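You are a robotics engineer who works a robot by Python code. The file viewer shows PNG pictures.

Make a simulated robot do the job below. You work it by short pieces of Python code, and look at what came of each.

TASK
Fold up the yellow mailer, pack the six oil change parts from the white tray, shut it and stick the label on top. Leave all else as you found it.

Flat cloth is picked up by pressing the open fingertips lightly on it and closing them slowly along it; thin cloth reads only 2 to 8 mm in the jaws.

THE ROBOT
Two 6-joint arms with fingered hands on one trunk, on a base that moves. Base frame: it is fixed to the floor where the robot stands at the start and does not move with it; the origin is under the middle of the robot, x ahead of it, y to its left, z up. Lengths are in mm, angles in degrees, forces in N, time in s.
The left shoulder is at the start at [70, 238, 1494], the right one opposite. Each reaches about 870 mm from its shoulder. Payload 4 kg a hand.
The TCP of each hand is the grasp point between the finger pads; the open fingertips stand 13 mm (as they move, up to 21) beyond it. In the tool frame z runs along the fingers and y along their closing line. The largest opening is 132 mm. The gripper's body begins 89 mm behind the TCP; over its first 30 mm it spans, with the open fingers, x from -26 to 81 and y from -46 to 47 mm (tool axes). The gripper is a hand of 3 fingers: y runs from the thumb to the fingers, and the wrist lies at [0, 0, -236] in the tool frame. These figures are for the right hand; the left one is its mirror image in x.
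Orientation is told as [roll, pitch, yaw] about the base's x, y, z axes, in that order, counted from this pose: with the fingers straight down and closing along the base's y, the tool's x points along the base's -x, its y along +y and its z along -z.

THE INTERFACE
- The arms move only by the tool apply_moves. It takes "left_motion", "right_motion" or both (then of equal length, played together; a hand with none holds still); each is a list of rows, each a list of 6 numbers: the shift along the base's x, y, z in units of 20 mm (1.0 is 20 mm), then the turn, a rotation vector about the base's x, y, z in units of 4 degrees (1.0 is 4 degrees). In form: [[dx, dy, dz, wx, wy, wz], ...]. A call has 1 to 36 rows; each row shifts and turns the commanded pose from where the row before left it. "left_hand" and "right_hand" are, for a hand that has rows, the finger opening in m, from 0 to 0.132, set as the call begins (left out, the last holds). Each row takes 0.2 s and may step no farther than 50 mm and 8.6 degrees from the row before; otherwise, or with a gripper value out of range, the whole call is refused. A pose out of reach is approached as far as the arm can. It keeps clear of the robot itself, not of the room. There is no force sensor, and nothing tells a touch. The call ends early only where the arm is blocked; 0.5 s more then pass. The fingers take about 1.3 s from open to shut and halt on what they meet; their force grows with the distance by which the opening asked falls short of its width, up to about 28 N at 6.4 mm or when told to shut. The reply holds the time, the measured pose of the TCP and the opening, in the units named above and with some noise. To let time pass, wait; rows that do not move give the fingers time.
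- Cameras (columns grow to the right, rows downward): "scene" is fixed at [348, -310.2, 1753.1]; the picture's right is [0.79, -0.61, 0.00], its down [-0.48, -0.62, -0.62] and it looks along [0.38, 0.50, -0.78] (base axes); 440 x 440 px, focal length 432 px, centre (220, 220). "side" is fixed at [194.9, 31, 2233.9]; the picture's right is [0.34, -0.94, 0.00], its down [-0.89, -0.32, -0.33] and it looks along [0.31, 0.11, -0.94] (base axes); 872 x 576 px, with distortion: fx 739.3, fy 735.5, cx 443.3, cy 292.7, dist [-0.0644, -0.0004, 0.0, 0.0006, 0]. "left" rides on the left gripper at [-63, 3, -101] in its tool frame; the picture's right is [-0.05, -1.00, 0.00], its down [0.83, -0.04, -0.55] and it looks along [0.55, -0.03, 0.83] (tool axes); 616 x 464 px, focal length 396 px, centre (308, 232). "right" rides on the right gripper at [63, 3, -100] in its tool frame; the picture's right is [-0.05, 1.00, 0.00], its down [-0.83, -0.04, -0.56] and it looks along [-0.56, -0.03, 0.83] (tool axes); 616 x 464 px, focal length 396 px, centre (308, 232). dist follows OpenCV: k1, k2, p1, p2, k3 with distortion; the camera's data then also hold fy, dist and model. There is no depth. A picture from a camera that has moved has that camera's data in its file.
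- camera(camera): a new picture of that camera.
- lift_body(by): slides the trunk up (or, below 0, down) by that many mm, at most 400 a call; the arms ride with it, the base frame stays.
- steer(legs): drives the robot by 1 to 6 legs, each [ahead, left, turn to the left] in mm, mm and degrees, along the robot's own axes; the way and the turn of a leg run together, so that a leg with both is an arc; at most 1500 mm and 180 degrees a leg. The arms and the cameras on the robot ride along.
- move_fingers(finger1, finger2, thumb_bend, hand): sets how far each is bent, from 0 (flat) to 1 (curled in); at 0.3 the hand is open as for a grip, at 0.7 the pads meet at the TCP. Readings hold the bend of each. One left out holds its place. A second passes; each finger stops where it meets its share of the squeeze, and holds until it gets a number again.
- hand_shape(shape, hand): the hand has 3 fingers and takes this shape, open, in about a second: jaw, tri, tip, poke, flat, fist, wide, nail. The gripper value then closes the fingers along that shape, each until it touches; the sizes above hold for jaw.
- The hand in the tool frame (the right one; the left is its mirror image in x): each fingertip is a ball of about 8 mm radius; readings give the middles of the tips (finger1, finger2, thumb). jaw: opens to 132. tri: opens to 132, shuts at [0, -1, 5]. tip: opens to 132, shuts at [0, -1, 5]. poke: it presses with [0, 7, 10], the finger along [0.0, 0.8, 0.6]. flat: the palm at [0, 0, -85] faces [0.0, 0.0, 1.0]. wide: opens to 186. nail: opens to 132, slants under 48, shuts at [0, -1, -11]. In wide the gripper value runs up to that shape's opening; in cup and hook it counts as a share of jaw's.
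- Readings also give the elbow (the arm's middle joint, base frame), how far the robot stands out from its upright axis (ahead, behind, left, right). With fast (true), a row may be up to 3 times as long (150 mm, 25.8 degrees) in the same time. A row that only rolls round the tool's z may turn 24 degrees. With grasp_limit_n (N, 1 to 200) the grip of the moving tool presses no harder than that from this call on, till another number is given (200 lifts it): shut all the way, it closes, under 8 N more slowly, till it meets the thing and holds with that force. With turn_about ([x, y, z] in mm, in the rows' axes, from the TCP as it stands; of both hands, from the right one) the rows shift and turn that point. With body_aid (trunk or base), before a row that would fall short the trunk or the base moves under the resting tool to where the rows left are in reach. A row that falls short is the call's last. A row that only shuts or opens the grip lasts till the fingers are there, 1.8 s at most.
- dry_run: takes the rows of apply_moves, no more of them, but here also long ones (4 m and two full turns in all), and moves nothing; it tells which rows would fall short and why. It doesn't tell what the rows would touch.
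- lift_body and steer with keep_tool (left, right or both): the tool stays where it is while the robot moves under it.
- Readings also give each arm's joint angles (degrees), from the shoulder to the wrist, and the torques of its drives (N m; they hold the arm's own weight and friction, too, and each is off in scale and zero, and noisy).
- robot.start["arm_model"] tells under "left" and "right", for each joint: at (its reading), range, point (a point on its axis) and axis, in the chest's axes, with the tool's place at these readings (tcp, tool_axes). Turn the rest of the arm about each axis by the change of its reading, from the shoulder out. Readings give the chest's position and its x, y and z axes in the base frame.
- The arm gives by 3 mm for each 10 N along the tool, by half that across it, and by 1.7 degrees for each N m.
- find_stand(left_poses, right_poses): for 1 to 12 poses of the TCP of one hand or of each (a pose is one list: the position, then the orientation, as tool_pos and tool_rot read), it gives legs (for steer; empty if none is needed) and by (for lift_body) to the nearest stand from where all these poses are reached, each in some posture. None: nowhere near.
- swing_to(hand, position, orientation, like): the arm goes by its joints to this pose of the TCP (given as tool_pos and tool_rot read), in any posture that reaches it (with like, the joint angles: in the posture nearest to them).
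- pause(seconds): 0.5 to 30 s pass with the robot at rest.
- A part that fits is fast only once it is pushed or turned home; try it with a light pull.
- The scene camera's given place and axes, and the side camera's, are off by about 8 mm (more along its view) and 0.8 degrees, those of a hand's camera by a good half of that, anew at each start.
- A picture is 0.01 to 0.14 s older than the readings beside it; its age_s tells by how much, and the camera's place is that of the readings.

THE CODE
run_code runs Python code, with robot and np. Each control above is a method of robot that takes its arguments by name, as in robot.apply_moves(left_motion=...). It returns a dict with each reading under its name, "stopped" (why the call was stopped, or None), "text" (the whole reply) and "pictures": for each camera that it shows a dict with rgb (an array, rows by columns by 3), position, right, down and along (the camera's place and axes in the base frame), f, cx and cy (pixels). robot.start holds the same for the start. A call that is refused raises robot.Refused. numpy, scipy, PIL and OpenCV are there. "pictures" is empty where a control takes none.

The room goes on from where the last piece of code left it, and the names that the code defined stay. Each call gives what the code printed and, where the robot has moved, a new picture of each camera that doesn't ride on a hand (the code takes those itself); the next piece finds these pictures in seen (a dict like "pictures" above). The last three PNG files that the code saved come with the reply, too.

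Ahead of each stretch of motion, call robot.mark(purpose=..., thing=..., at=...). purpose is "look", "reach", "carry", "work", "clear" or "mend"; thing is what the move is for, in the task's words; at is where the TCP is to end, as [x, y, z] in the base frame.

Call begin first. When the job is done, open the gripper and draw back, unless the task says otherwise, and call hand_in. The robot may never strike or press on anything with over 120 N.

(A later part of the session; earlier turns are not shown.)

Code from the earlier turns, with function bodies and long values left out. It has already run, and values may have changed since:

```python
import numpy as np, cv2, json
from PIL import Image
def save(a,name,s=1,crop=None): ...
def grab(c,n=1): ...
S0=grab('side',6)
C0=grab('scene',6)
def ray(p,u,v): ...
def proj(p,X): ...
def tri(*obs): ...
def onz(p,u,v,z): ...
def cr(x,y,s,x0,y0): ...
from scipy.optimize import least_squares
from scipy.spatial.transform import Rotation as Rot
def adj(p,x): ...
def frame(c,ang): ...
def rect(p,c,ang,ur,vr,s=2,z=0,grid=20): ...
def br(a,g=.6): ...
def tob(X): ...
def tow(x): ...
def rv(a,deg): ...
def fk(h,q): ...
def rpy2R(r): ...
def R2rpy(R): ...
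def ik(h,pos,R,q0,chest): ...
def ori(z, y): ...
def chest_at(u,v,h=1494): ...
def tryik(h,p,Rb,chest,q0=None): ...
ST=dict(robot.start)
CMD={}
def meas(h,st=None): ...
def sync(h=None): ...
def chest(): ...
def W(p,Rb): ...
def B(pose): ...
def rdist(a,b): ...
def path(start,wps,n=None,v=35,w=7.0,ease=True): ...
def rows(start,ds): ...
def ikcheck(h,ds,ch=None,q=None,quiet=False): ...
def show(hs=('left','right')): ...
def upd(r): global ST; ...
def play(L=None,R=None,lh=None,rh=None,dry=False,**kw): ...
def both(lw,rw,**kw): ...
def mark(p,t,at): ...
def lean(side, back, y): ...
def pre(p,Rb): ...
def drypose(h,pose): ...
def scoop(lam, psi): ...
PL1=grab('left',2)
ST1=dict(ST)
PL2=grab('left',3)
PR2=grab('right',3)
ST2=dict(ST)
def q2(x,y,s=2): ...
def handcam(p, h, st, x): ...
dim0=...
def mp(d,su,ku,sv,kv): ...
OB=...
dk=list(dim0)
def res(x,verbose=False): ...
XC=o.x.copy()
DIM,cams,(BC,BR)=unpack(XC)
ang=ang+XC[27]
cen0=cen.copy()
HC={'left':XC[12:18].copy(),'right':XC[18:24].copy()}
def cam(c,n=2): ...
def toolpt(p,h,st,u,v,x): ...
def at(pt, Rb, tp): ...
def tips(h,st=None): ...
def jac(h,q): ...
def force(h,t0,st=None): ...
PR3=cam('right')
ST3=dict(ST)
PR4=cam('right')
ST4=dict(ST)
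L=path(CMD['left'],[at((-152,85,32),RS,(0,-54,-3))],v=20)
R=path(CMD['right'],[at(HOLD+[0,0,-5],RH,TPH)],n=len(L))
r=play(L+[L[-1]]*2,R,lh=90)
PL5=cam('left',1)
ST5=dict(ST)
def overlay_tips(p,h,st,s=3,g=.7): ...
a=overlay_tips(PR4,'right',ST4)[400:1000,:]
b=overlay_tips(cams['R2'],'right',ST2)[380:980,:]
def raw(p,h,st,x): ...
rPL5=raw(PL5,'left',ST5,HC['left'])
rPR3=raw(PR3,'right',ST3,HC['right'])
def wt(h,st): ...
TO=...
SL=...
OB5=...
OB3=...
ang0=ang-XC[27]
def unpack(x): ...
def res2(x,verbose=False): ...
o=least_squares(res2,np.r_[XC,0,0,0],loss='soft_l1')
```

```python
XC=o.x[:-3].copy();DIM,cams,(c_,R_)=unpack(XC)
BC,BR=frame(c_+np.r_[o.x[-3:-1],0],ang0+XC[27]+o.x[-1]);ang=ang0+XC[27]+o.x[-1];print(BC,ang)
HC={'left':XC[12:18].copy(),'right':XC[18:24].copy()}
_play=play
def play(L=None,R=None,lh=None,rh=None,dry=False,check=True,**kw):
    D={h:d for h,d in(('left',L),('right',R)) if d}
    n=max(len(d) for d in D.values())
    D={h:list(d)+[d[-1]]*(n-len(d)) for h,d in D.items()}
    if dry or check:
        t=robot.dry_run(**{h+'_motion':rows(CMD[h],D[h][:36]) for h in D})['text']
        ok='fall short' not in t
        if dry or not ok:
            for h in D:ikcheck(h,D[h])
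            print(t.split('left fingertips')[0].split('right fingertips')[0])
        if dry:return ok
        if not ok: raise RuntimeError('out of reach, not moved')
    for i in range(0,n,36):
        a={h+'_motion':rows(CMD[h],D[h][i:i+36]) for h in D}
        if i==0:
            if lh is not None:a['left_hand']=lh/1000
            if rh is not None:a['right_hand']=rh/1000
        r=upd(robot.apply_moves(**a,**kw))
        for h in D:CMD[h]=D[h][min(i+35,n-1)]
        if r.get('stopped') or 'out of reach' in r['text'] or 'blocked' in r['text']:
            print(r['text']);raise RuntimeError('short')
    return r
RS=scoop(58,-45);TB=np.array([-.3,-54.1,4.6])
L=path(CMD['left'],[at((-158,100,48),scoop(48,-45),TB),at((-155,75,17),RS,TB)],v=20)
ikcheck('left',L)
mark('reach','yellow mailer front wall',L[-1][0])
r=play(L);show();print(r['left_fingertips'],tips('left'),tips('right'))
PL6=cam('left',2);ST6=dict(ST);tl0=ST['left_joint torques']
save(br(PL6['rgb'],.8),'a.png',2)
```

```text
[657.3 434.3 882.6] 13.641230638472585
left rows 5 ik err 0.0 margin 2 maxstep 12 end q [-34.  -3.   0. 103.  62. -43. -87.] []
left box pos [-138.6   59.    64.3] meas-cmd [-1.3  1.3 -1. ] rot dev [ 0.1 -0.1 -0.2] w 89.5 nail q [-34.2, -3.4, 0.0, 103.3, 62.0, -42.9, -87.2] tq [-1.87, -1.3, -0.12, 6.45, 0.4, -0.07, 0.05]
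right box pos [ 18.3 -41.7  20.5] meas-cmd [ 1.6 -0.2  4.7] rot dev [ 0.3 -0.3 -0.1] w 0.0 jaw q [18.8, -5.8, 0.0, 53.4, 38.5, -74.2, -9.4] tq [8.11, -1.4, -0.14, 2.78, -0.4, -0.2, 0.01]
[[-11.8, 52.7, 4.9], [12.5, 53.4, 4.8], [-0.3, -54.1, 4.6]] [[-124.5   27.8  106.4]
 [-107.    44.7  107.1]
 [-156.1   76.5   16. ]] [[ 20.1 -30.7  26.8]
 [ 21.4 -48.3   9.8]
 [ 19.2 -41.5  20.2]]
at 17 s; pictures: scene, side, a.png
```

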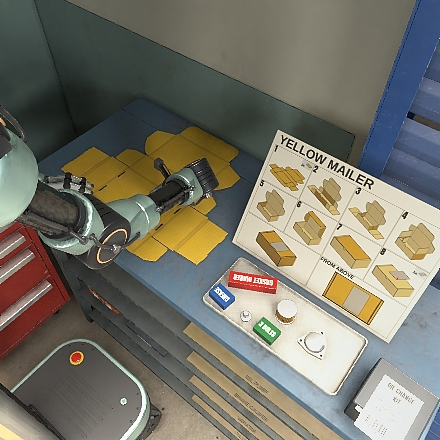

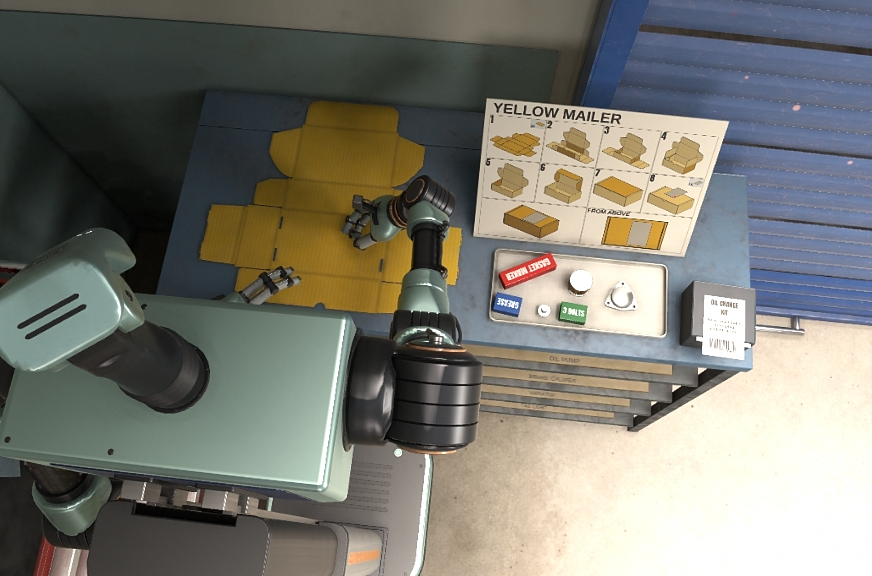

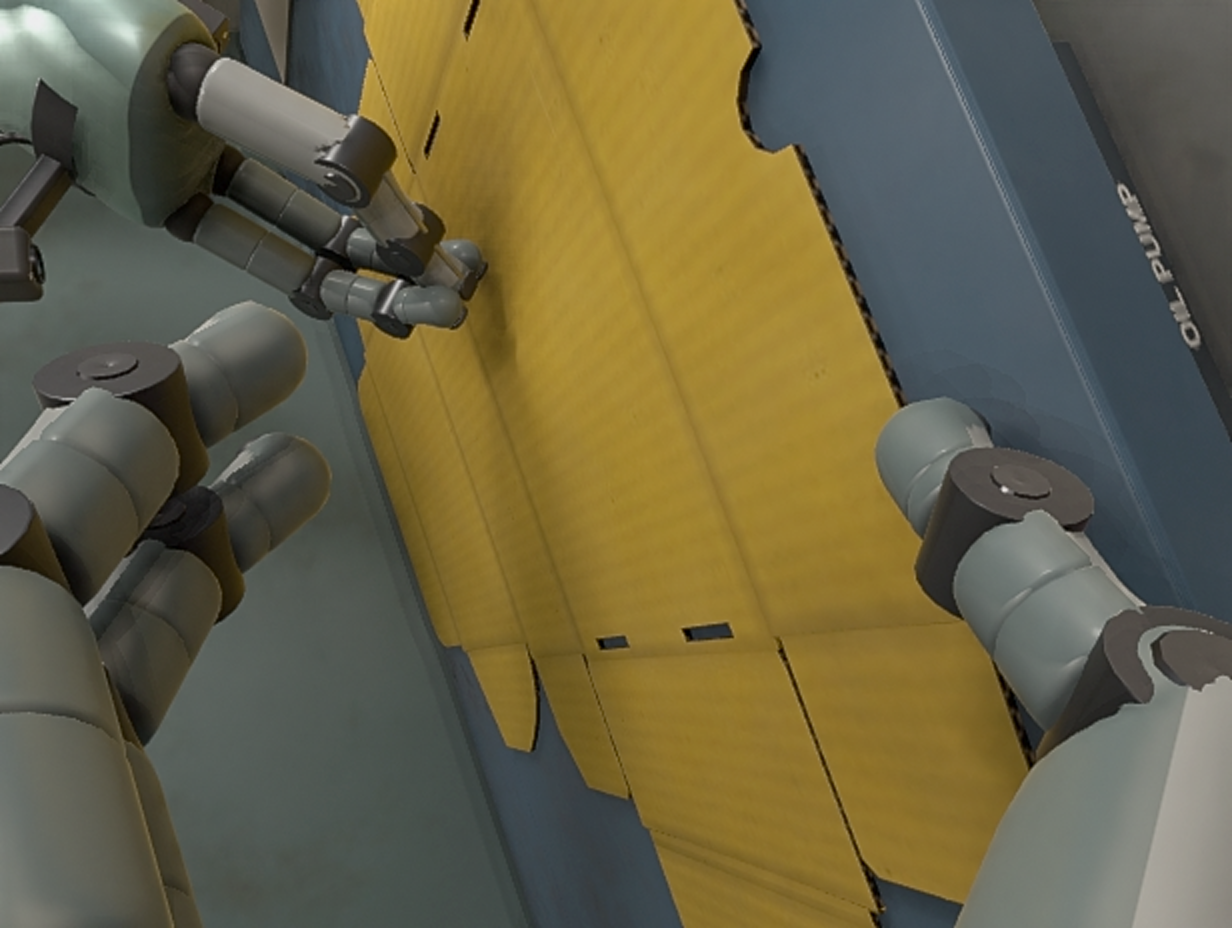

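```python
def hinge(p,ax,deg):
    R=rv(ax,deg);p=np.array(p,float);T=np.eye(4);T[:3,:3]=R;T[:3,3]=p-R@p;return T
A=dict(F=0,Bk=0,lid=0,tuck=0,dL=0,dR=0,eFL=0,eFR=0,eBL=0,eBR=0,oL=0,oR=0,iL=0,iR=0)
HU,HV,EV,OV,RV_,IV=66.7,112.8,110.3,182.9,189.5,256.3
def model(A):
    P={};T={};I=np.eye(4)
    T['base']=I;P['base']=[(-HU,-HV),(HU,-HV),(HU,HV),(-HU,HV)]
    T['F']=hinge((-HU,0,0),(0,1,0),A['F']);P['F']=[(-HU,-EV),(-136.2,-EV),(-136.2,-11.2),(-125.4,0),(-136.2,11.2),(-136.2,EV),(-HU,EV)]
    T['Bk']=hinge((HU,0,0),(0,-1,0),A['Bk']);P['Bk']=[(HU,-EV),(136.2,-EV),(136.2,EV),(HU,EV)]
    T['lid']=T['Bk']@hinge((135.8,0,0),(0,-1,0),A['lid']);P['lid']=[(135.8,-102),(264.5,-102),(264.5,102),(135.8,102)]
    T['tuck']=T['lid']@hinge((264.5,0,0),(0,-1,0),A['tuck']);P['tuck']=[(264.5,-98),(310,-97),(323,-91),(328,-78),(328,78),(323,91),(310,97),(264.5,98)]
    for s,n in((1,'L'),(-1,'R')):
        T['d'+n]=T['lid']@hinge((0,102*s,0),(s,0,0),A['d'+n]);P['d'+n]=[(u,v*s) for u,v in[(138,102),(144,121),(160,140),(192.9,162),(237.6,162),(259,102)]]
        for f,m,w in((-1,'F','F'),(1,'B','Bk')):
            k='e'+m+n;T[k]=T[w]@hinge((0,EV*s,0),(s,0,0),A[k]);P[k]=[(u*f,v*s) for u,v in[(69.7,EV),(69.7,168.5),(73.5,172.4),(117.7,172.4),(131.6,146.8),(134,EV)]]
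        T['o'+n]=hinge((0,HV*s,0),(s,0,0),A['o'+n]);P['o'+n]=[(u,v*s) for u,v in[(-67.5,HV),(-67.5,OV),(67.5,OV),(67.5,HV)]]
        T['i'+n]=T['o'+n]@hinge((0,OV*s,0),(s,0,0),A['i'+n]/2)@hinge((0,RV_*s,0),(s,0,0),A['i'+n]/2);P['i'+n]=[(u,v*s) for u,v in[(-63.7,RV_),(-60.6,IV),(60.6,IV),(63.7,RV_)]]
        for f in(1,-1):
            k='s%s%d'%(n,f);T[k]=I;P[k]=[(u*f,v*s) for u,v in[(21.3,104.5),(48.9,104.5),(48.9,109),(21.3,109)]]
    return {k:np.array([(T[k]@np.array([u,v,0,1]))[:3] for u,v in P[k]]) for k in P},T
def overlay(p,A,s=2,crop=None,g=.8,only=None,col=(255,0,0)):
    im=cv2.resize(br(p['rgb'],g),None,fx=s,fy=s,interpolation=cv2.INTER_CUBIC)
    M,_=model(A)
    for k,P in M.items():
        if only and k not in only:continue
        for a,b in zip(P,np.roll(P,-1,0)):
            X=np.linspace(a,b,12)@BR.T+BC;X=X[(X-p['position'])@p['along']>25]
            if len(X)>1:cv2.polylines(im,[(np.clip((proj(p,X)+.5)*s,-5000,5000)*16-8).astype(np.int32)],False,col,1,cv2.LINE_AA,4)
    if crop:im=im[crop[1]*s:crop[3]*s,crop[0]*s:crop[2]*s]
    return im
def sv(im,n): Image.fromarray(im).save(n)
sv(overlay(PL6,A),'a.png')
L=path(CMD['left'],[at((-152,73,7),RS,TB)],v=5)
r=play(L);show(['left']);print(r['left_fingertips'],tips('left'),force('left',tl0))
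PL7=cam('left',2);sv(overlay(PL7,A),'b.png')
```

```text
left box pos [-135.3   55.9   55.7] meas-cmd [-1.   0.2  0.4] rot dev [ 0.1 -0.  -0.3] w 89.5 nail q [-33.1, -3.8, 0.0, 101.2, 62.6, -42.4, -88.4] tq [-1.37, -0.71, -0.14, 6.01, 0.53, -0.03, -0.03]
[[-11.8, 52.7, 4.9], [12.5, 53.4, 4.8], [-0.3, -54.1, 4.6]] [[-121.2   24.7   97.7]
 [-103.7   41.5   98.4]
 [-152.9   73.4    7.4]] [-0.4 -0.1  0.2]
at 18 s; pictures: scene, side, a.png, b.png
```

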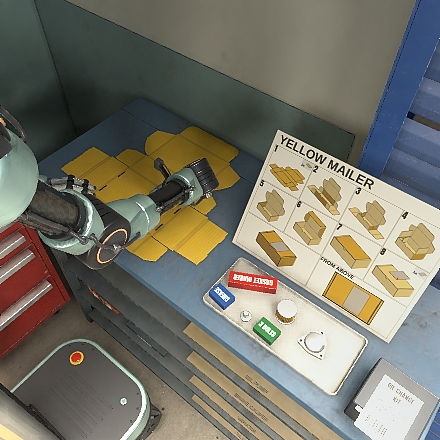

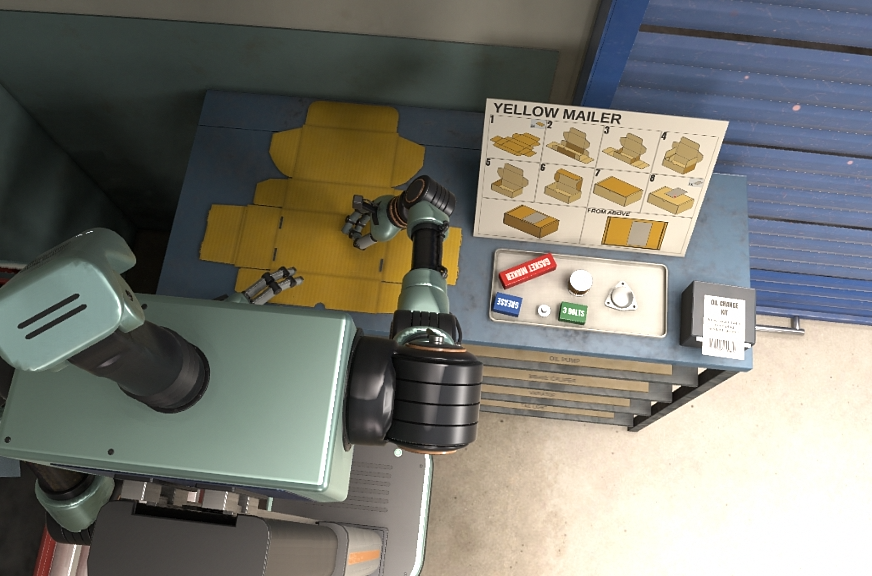

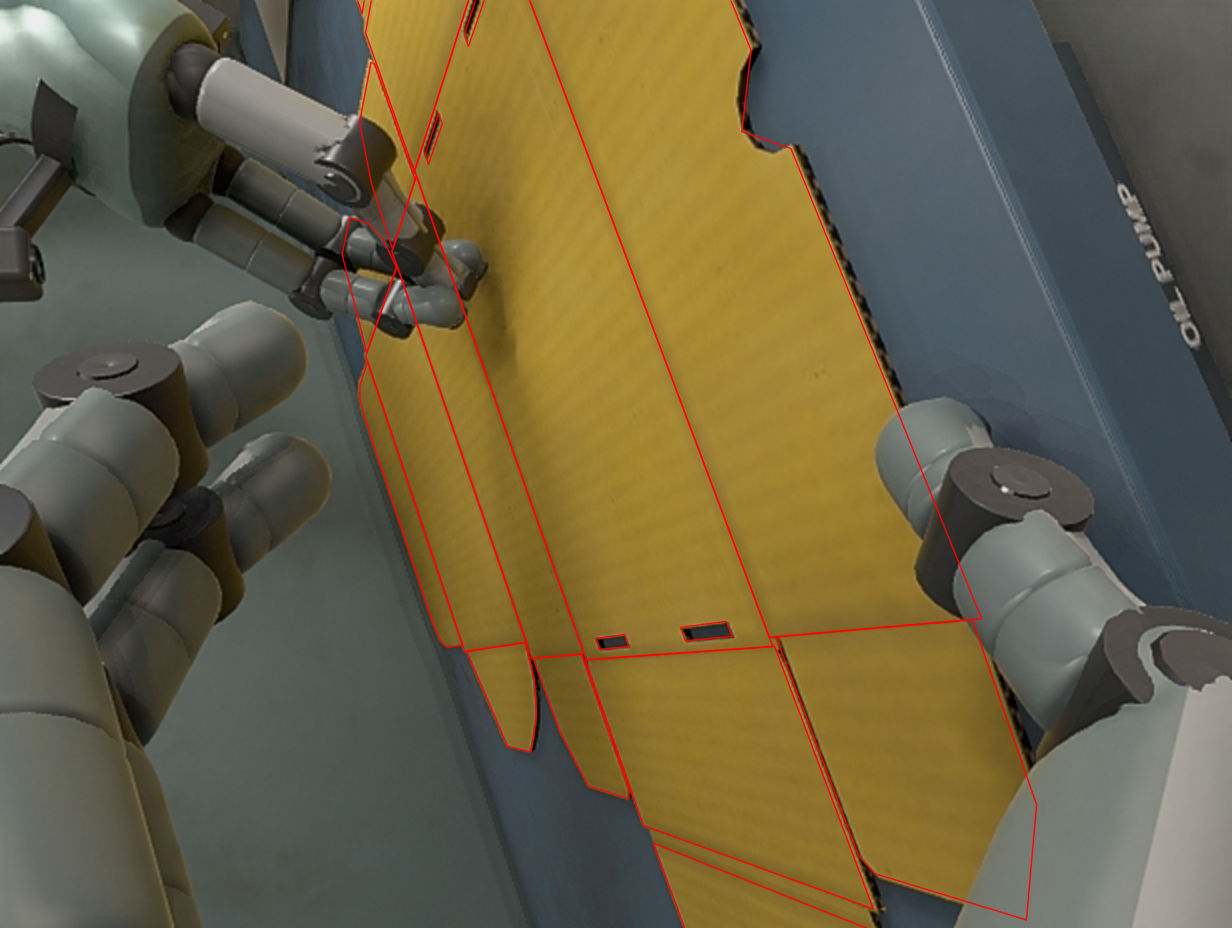

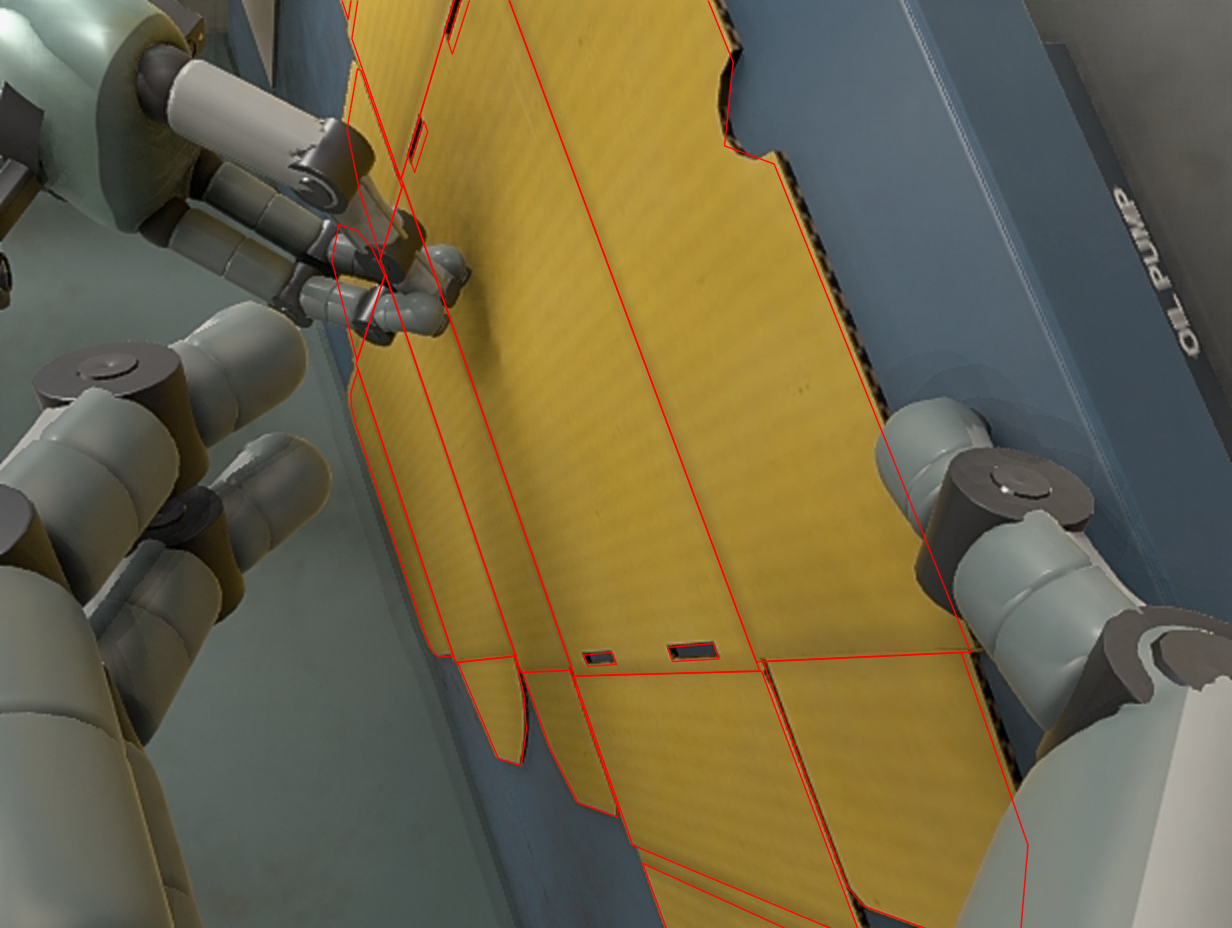

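```python
L=path(CMD['left'],[at((-150,72,4),RS,TB)],v=5)
r=play(L);show(['left']);print(r['left_fingertips'],tips('left'),force('left',tl0))
PL8=cam('left',2);sv(np.hstack([overlay(PL7,A,6,(400,160,530,300),only=['F']),overlay(PL8,A,6,(400,160,530,300),only=['F'])]),'b.png')
```

```text
left box pos [-134.    55.3   52.7] meas-cmd [-1.8  0.6  0.4] rot dev [ 0.2  0.2 -0.3] w 89.4 nail q [-32.5, -3.9, 0.0, 100.4, 62.5, -42.3, -88.5] tq [-1.42, -1.26, -0.12, 5.28, 0.13, -0.04, 0.02]
[[-11.8, 52.7, 4.9], [12.5, 53.4, 4.8], [0.2, -53.0, 4.0]] [[-119.7   24.    94.7]
 [-102.2   40.9   95.3]
 [-151.4   73.1    5.8]] [-2.4  1.8  4. ]
at 19 s; pictures: scene, side, b.png
```

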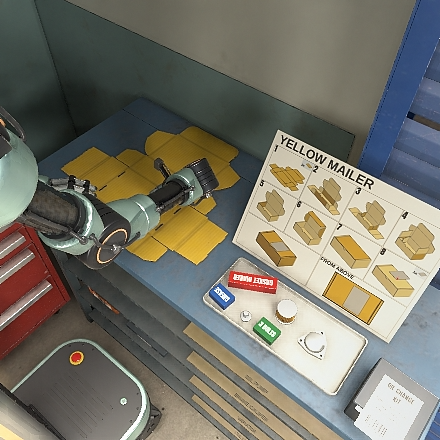

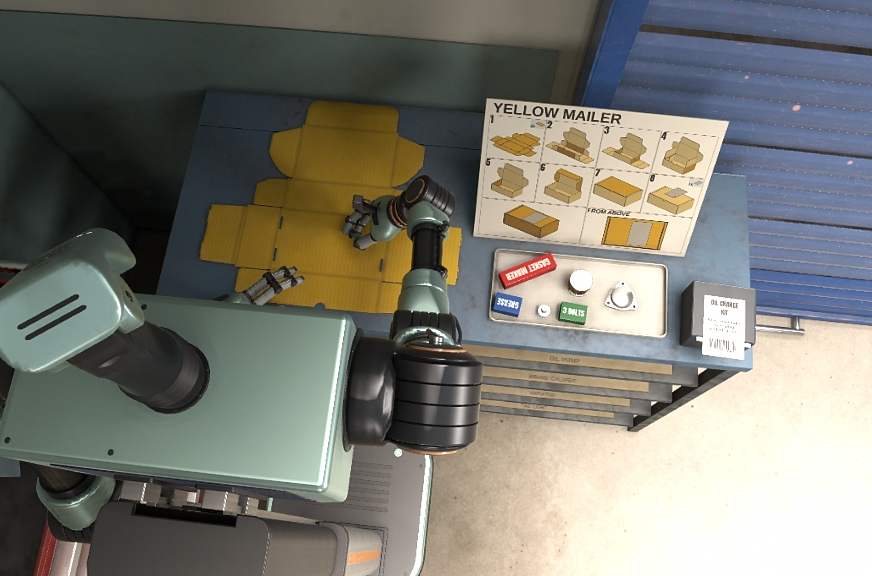

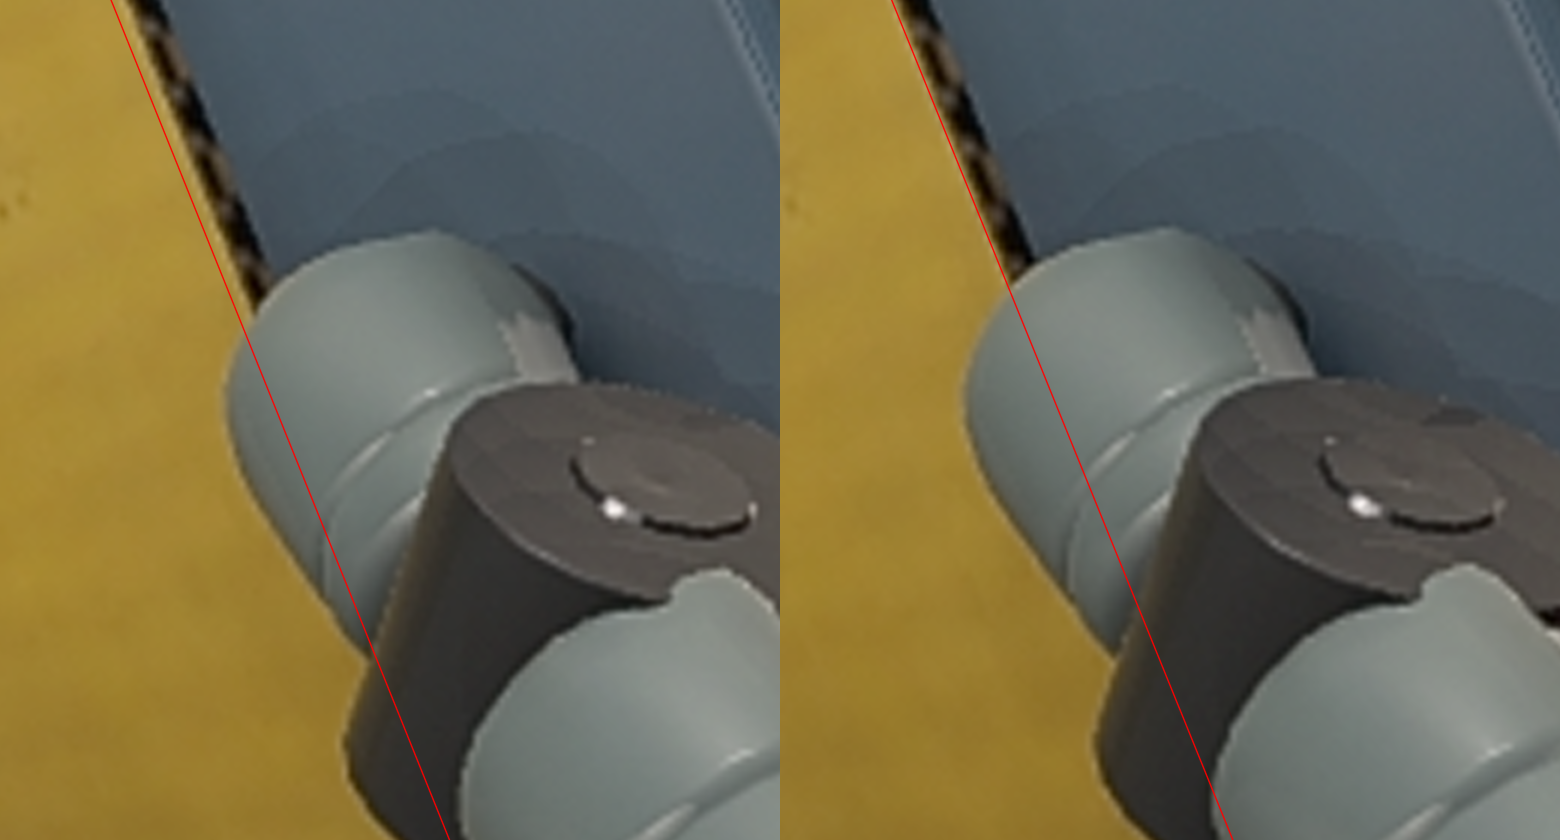

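```python
mark('work','yellow mailer front wall',at((-138,68,4),RS,TB)[0])
L=path(CMD['left'],[at((-137.5,68,4.3),RS,TB)],v=4)
r=play(L);show();print(r['left_fingertips'],tips('left'),force('left',tl0))
PL9=cam('left',2);sv(overlay(PL9,A,6,(380,120,560,300),only=['F']),'b.png');sv(overlay(PL9,A),'a.png')
```

```text
left box pos [-123.1   52.5   54.8] meas-cmd [-3.3  1.8  2.2] rot dev [ 0.1  0.5 -0.1] w 89.9 nail q [-30.8, -4.4, 0.0, 99.9, 60.5, -43.1, -86.2] tq [0.53, -1.19, -0.15, 4.45, -0.19, 0.64, -0.15]
right box pos [ 16.2 -41.   20.4] meas-cmd [-0.5  0.6  4.6] rot dev [ 0.3 -0.2 -0. ] w 0.0 jaw q [18.8, -5.8, 0.0, 53.2, 38.5, -74.1, -9.5] tq [8.44, -1.72, -0.08, 3.48, -0.23, -0.2, 0.03]
[[-11.8, 52.7, 4.9], [12.5, 53.4, 4.8], [-0.2, -53.9, 4.4]] [[-108.4   21.4   96.8]
 [ -91.    38.3   97.3]
 [-141.1   70.     7. ]] [-8.4  3.2  9.5]
at 21 s; pictures: scene, side, b.png, a.png
```

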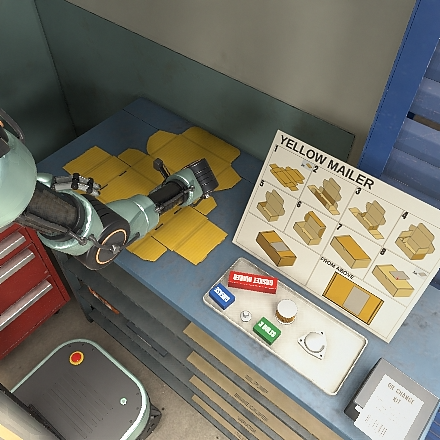

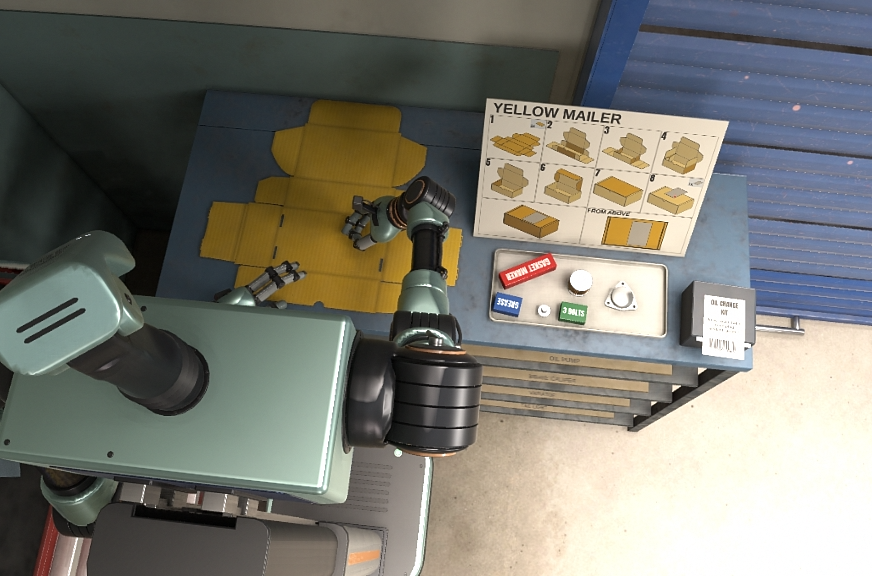

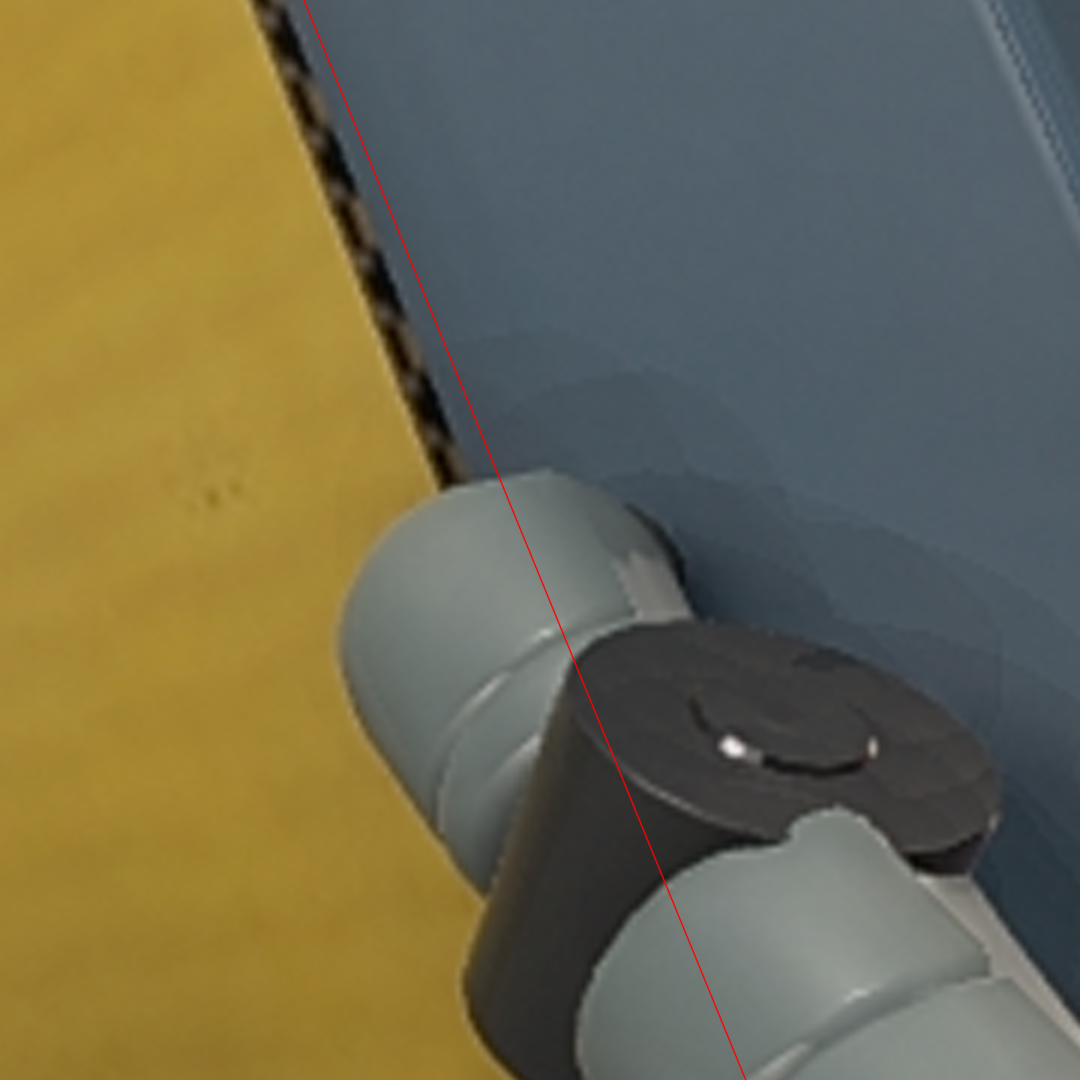

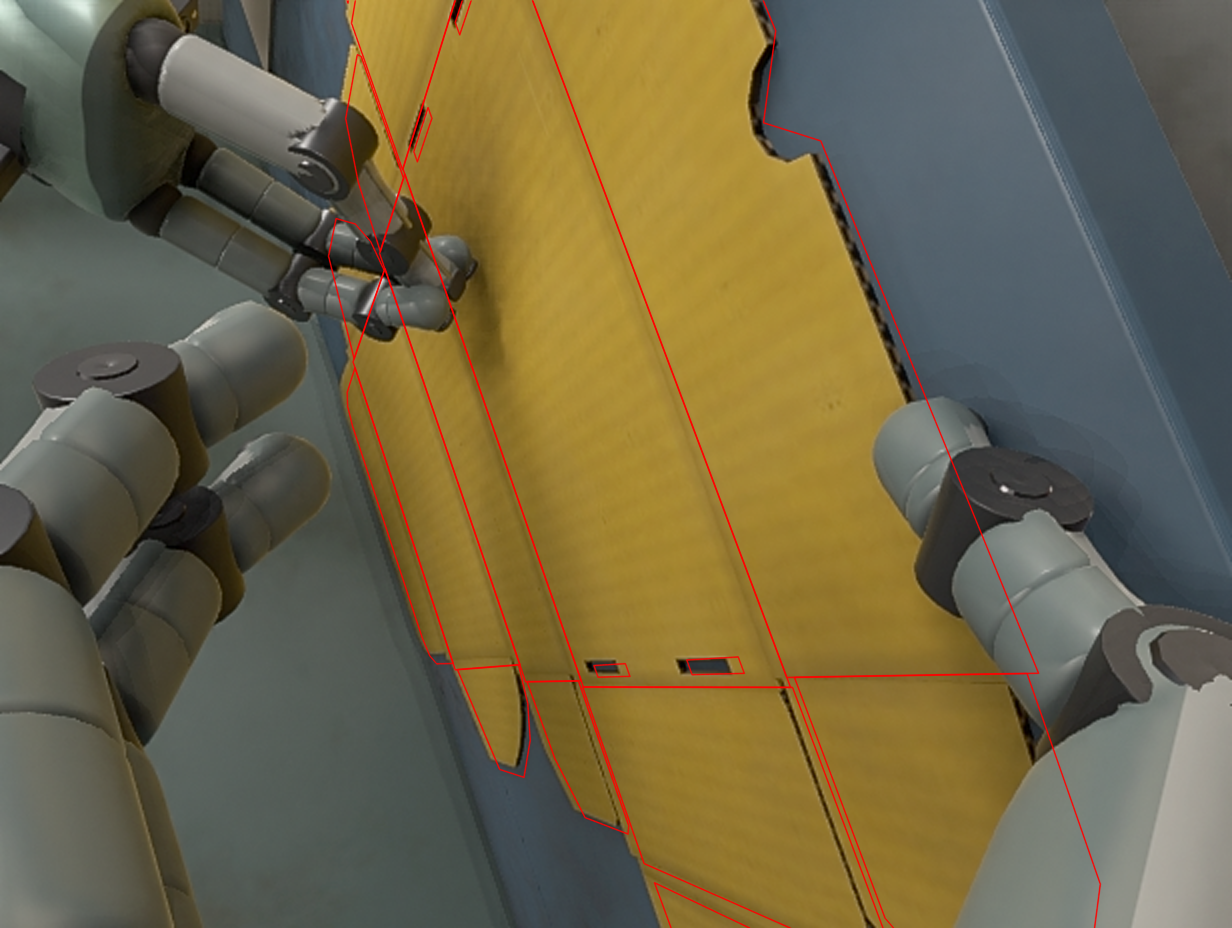

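```python
def fit(obs,free=(),pose=True,z=False,apply=True,prior=None):
    """obs: (cam,panel,(u,v) flat,(px,py)); free: names of angles"""
    global BC,BR,ang
    n0=3 if pose else 0
    def un(x):
        a=dict(A)
        for i,k in enumerate(free):a[k]=x[4+i]
        return a,frame(BC+BR@np.array([x[0],x[1],x[3]]),ang+x[2])
    def rs(x,vb=False):
        a,(c,R)=un(x);_,T=model(a);r=[]
        for p,k,uv,px in obs:
            X=(T[k]@np.array([uv[0],uv[1],uv[2] if len(uv)>2 else 0,1]))[:3];e=proj(p,R@X+c)[0]-px;r+=list(e)
            if vb:print(k,uv,e.round(1),end='; ')
        return np.r_[r,x[:3]*(.02 if pose else 50),x[3]*(.5 if z else 50),[(x[4+i]-A[k])*.003 for i,k in enumerate(free)]]
    o_=least_squares(rs,np.r_[0,0,0,0,[A[k] for k in free]].astype(float),loss='soft_l1');rs(o_.x,True)
    a,(c,R)=un(o_.x);print('\nshift',o_.x[:4].round(1),{k:round(float(a[k]),1) for k in free})
    if apply:BC,BR=c,R;ang=ang+o_.x[2];A.update(a)
fit([(PL9,'base',(-35.1,106.8),q2(705,666)),(PL9,'base',(35.1,106.8),q2(602,666.5)),(PL9,'F',(-136.2,11.2),q2(811,153)),(PL9,'F',(-136.2,-11.2),q2(765,42)),(PL9,'base',(35.1,-106.8),q2(418,128)),(PL9,'dL',(237.6,162),q2(499,762))])
p0=B(CMD['left'])[0]+B(CMD['left'])[1]@TB;print('cmd thumb',p0,'meas',tips('left')[2],'right',tips('right')[1])
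RSb=B(CMD['left'])[1]
def arcF(a,r,v,n=0): # point at flap angle a, radius r, normal offset n (toward the inside)
    a=np.radians(a);return np.array([-HU-r*np.cos(a)+n*np.sin(a),v,r*np.sin(a)+n*np.cos(a)])
r0=-HU-p0[0]
L=path(CMD['left'],[at(arcF(a,r0-dr,p0[1],6.5),RSb,TB) for a,dr in((2,.5),(6,1),(11,1.2),(16,1.2))],v=5)
r=play(L);show();print(r['left_fingertips'],tips('left'),force('left',tl0))
PL10=cam('left',2);sv(overlay(PL10,A),'a.png')
```

```text
base (-35.1, 106.8) [-0.1 -1.3]; base (35.1, 106.8) [ 1.2 -0.2]; F (-136.2, 11.2) [-0.4 -0.4]; F (-136.2, -11.2) [1.  0.4]; base (35.1, -106.8) [0.9 2.9]; dL (237.6, 162) [-2.2 -0.3]; 
shift [ 2.9 -1.2 -0.7  0. ] {}
cmd thumb [-141.2   67.6    4.3] meas [-144.9   69.6    7. ] right [ 16.9 -46.1   9.7]
left box pos [-116.    51.1   74.5] meas-cmd [ 1.5  0.6 -0.2] rot dev [ 0.  -0.1 -0.3] w 91.6 nail q [-31.1, -5.0, 0.0, 103.8, 57.5, -44.8, -82.9] tq [-1.17, -0.79, -0.12, 6.52, 0.59, 0.01, -0.06]
right box pos [ 14.9 -41.1  20.3] meas-cmd [ 0.6 -0.9  4.5] rot dev [ 0.3 -0.1 -0. ] w 0.0 jaw q [18.7, -5.8, 0.0, 53.4, 38.5, -74.2, -9.4] tq [7.89, -1.34, -0.14, 3.76, -0.38, -0.13, 0.03]
[[-11.8, 52.7, 4.9], [12.5, 53.4, 4.8], [0.0, -54.9, 4.2]] [[-101.5   20.2  116.7]
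 [ -84.3   37.3  117.3]
 [-134.    69.1   25.7]] [-0.3 -0.4 -0.7]
at 22 s; pictures: scene, side, a.png
```

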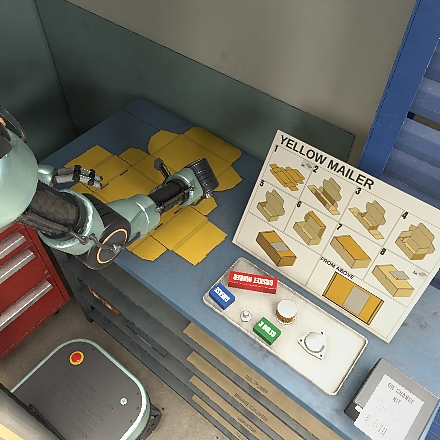

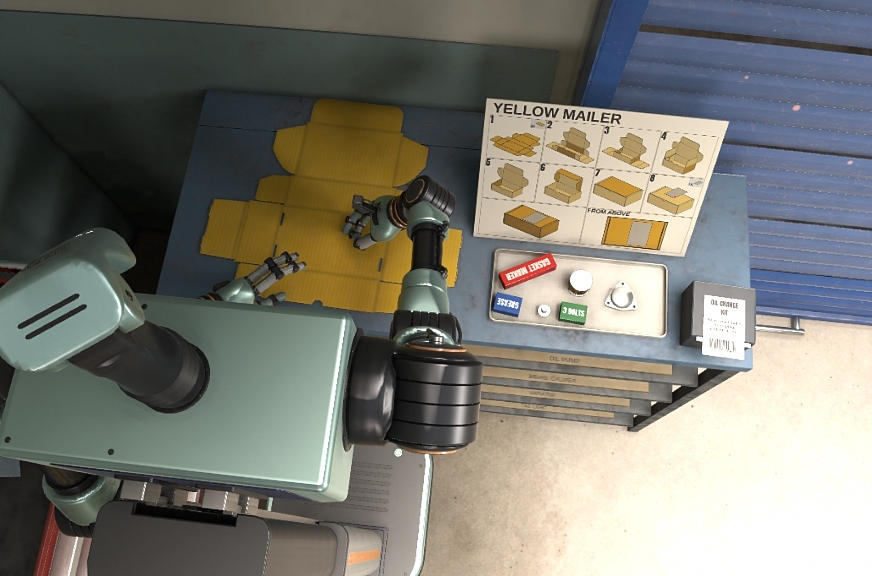

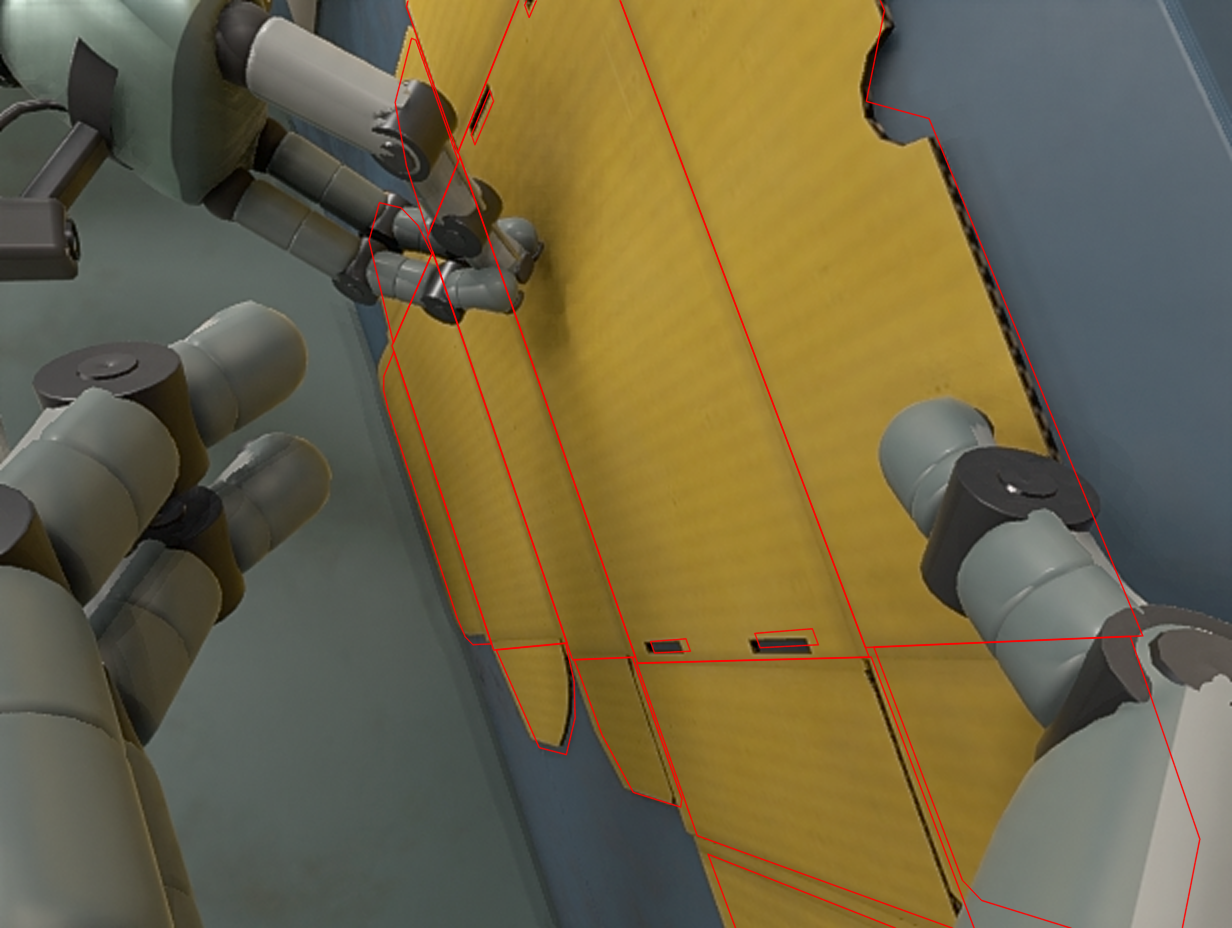

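```python
fit([(PL10,'base',(-35.1,106.8),q2(781,646)),(PL10,'base',(35.1,106.8),q2(664,647)),(PL10,'F',(-136.2,11.2),q2(930,137)),(PL10,'F',(-136.2,-11.2),q2(884,24)),(PL10,'base',(35.1,-106.8),q2(480,111)),(PL10,'dL',(237.6,162),q2(537,741))])
print(BC,ang)
TC,TR=frame(c_,ang0+XC[27])
def tot(X): return (np.array(X)-TC)@TR
zt=TC[2]-2.5
for p,pxs in((PL6,[(922,0),(1100,395)]),(PL10,[(1162,0),(1230,150)]),(cams['R2'],[(65,50),(66,400)]),(cams['L2'],[(875,0),(1230,555)])):
    print([tot(onz(p,*q2(*x),zt)) for x in pxs])
print([tot(onz(cams['S'],x/1.8,y/1.8,zt)) for x,y in((278,556),(1352,655))],'blank in table',tot(BC),'robot',tot(chest()[0]))
q=np.array(ST['left_joint angles'])
for a,r_,lam,psi in((-8,58,76,-50),(30,55,74,-50),(70,55,68,-45),(115,52,62,-45)):
    pt=arcF(a,r_,65,-10)+[-70,0,0];q,_=ikcheck('left',[at(pt,scoop(lam,psi),TB)],q=q)
```

```text
base (-35.1, 106.8) [-0.4 -1.8]; base (35.1, 106.8) [ 0.9 -0.5]; F (-136.2, 11.2) [-0.2 -0.8]; F (-136.2, -11.2) [1.2 1.1]; base (35.1, -106.8) [1.  2.8]; dL (237.6, 162) [-1.   0.1]; 
shift [ 0.9  0.5 -0.9  0. ] {}
[661.2 434.5 882.6] 12.034423656883378
[array([-169.4,    9.4,   -2.5]), array([-170.4,   79.7,   -2.5])]
[array([-169. ,   21.3,   -2.5]), array([-168.8,   44.9,   -2.5])]
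[array([-171.1,   87.3,   -2.5]), array([-169.8,  -29.6,   -2.5])]
[array([-170.8,   76.4,   -2.5]), array([-175.6,  230.4,   -2.5])]
[array([-173.5,  321.9,   -2.5]), array([-161.6, -830.6,   -2.5])] blank in table [5.7 1.1 0. ] robot [-473.8  -20.4  611.2]
left rows 1 ik err 0.0 margin 13 maxstep 51 end q [ -30.    4.    0.   80.  108.  -53. -130.] []
left rows 1 ik err 0.0 margin 13 maxstep 13 end q [ -35.    4.    0.   92.  100.  -50. -119.] []
left rows 1 ik err 0.0 margin 9 maxstep 19 end q [ -37.    0.    0.  104.   81.  -44. -100.] []
left rows 1 ik err 0.0 margin 6 maxstep 19 end q [-30.  -3.   0. 106.  62. -46. -83.] []
at 22 s; pictures: none, as the robot has not moved
```

```python
RD=scoop(66,-50)
L=path(CMD['left'],[at((-88,62,20),RD,TB),(*at((-82,60,3),RD,TB),7)],v=18)
mark('reach','yellow mailer',L[-1][0])
r=play(L);show();print(r['left_fingertips'],tips('left')[2],force('left',tl0))
def rigid(pose,d,yaw,c):
    Rz=rv((0,0,1),yaw);return Rz@(pose[0]-c)+c+d,Rz@pose[1]
d=TR@np.array([-73,0,0.])
L,R=both([rigid(CMD['left'],d,1.6,BC)],[rigid(CMD['right'],d,1.6,BC)],v=10)
mark('work','yellow mailer',L[-1][0])
r=play(L,R);BC,BR=frame(BC+d,ang+1.6);ang+=1.6;show();print(tips('left')[2],tips('right')[1])
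PL=cam('left');PR=cam('right');PS=cam('side');sv(overlay(PL,A),'a.png');sv(overlay(PR,A),'b.png');sv(overlay(PS,A,4,(170,100,490,340)),'c.png')
```

```text
left box pos [-71.2  48.6  55.9] meas-cmd [-0.9  2.   1.6] rot dev [ 0.   0.3 -0. ] w 89.2 nail q [-18.3, 0.1, 0.0, 86.5, 76.5, -47.9, -98.0] tq [2.06, -0.33, -0.13, 4.01, -0.13, 0.26, -0.05]
right box pos [ 14.3 -41.4  20.4] meas-cmd [ 0.3 -1.   4.6] rot dev [ 0.3 -0.2 -0. ] w 0.0 jaw q [18.8, -5.8, 0.0, 53.3, 38.5, -74.1, -9.5] tq [8.39, -1.34, -0.23, 2.79, -0.26, -0.2, -0.03]
[[-11.8, 52.7, 4.9], [12.5, 53.4, 4.8], [-0.4, -49.0, 4.0]] [-82.2  60.8   9.6] [-6.9  3.1  6.4]
left box pos [-67.7  46.9  58.7] meas-cmd [2.6 0.3 4.4] rot dev [-0.1 -0.8 -0.4] w 90.2 nail q [-30.3, -0.7, 0.0, 94.0, 81.4, -45.9, -105.4] tq [-5.89, 1.85, -0.1, -0.22, -1.09, -0.14, 0.05]
right box pos [ 17.9 -43.3  20.1] meas-cmd [ 3.9 -2.8  4.3] rot dev [ 0.1 -0.2 -0.4] w 0.0 jaw q [4.6, -7.0, 0.0, 71.9, 36.0, -79.0, -8.2] tq [3.67, -1.83, -0.26, 2.79, -0.55, -0.61, 0.02]
[-77.7  60.4   8.9] [ 21.1 -49.8   9.4]
at 26 s; pictures: scene, side, a.png, b.png, c.png
```

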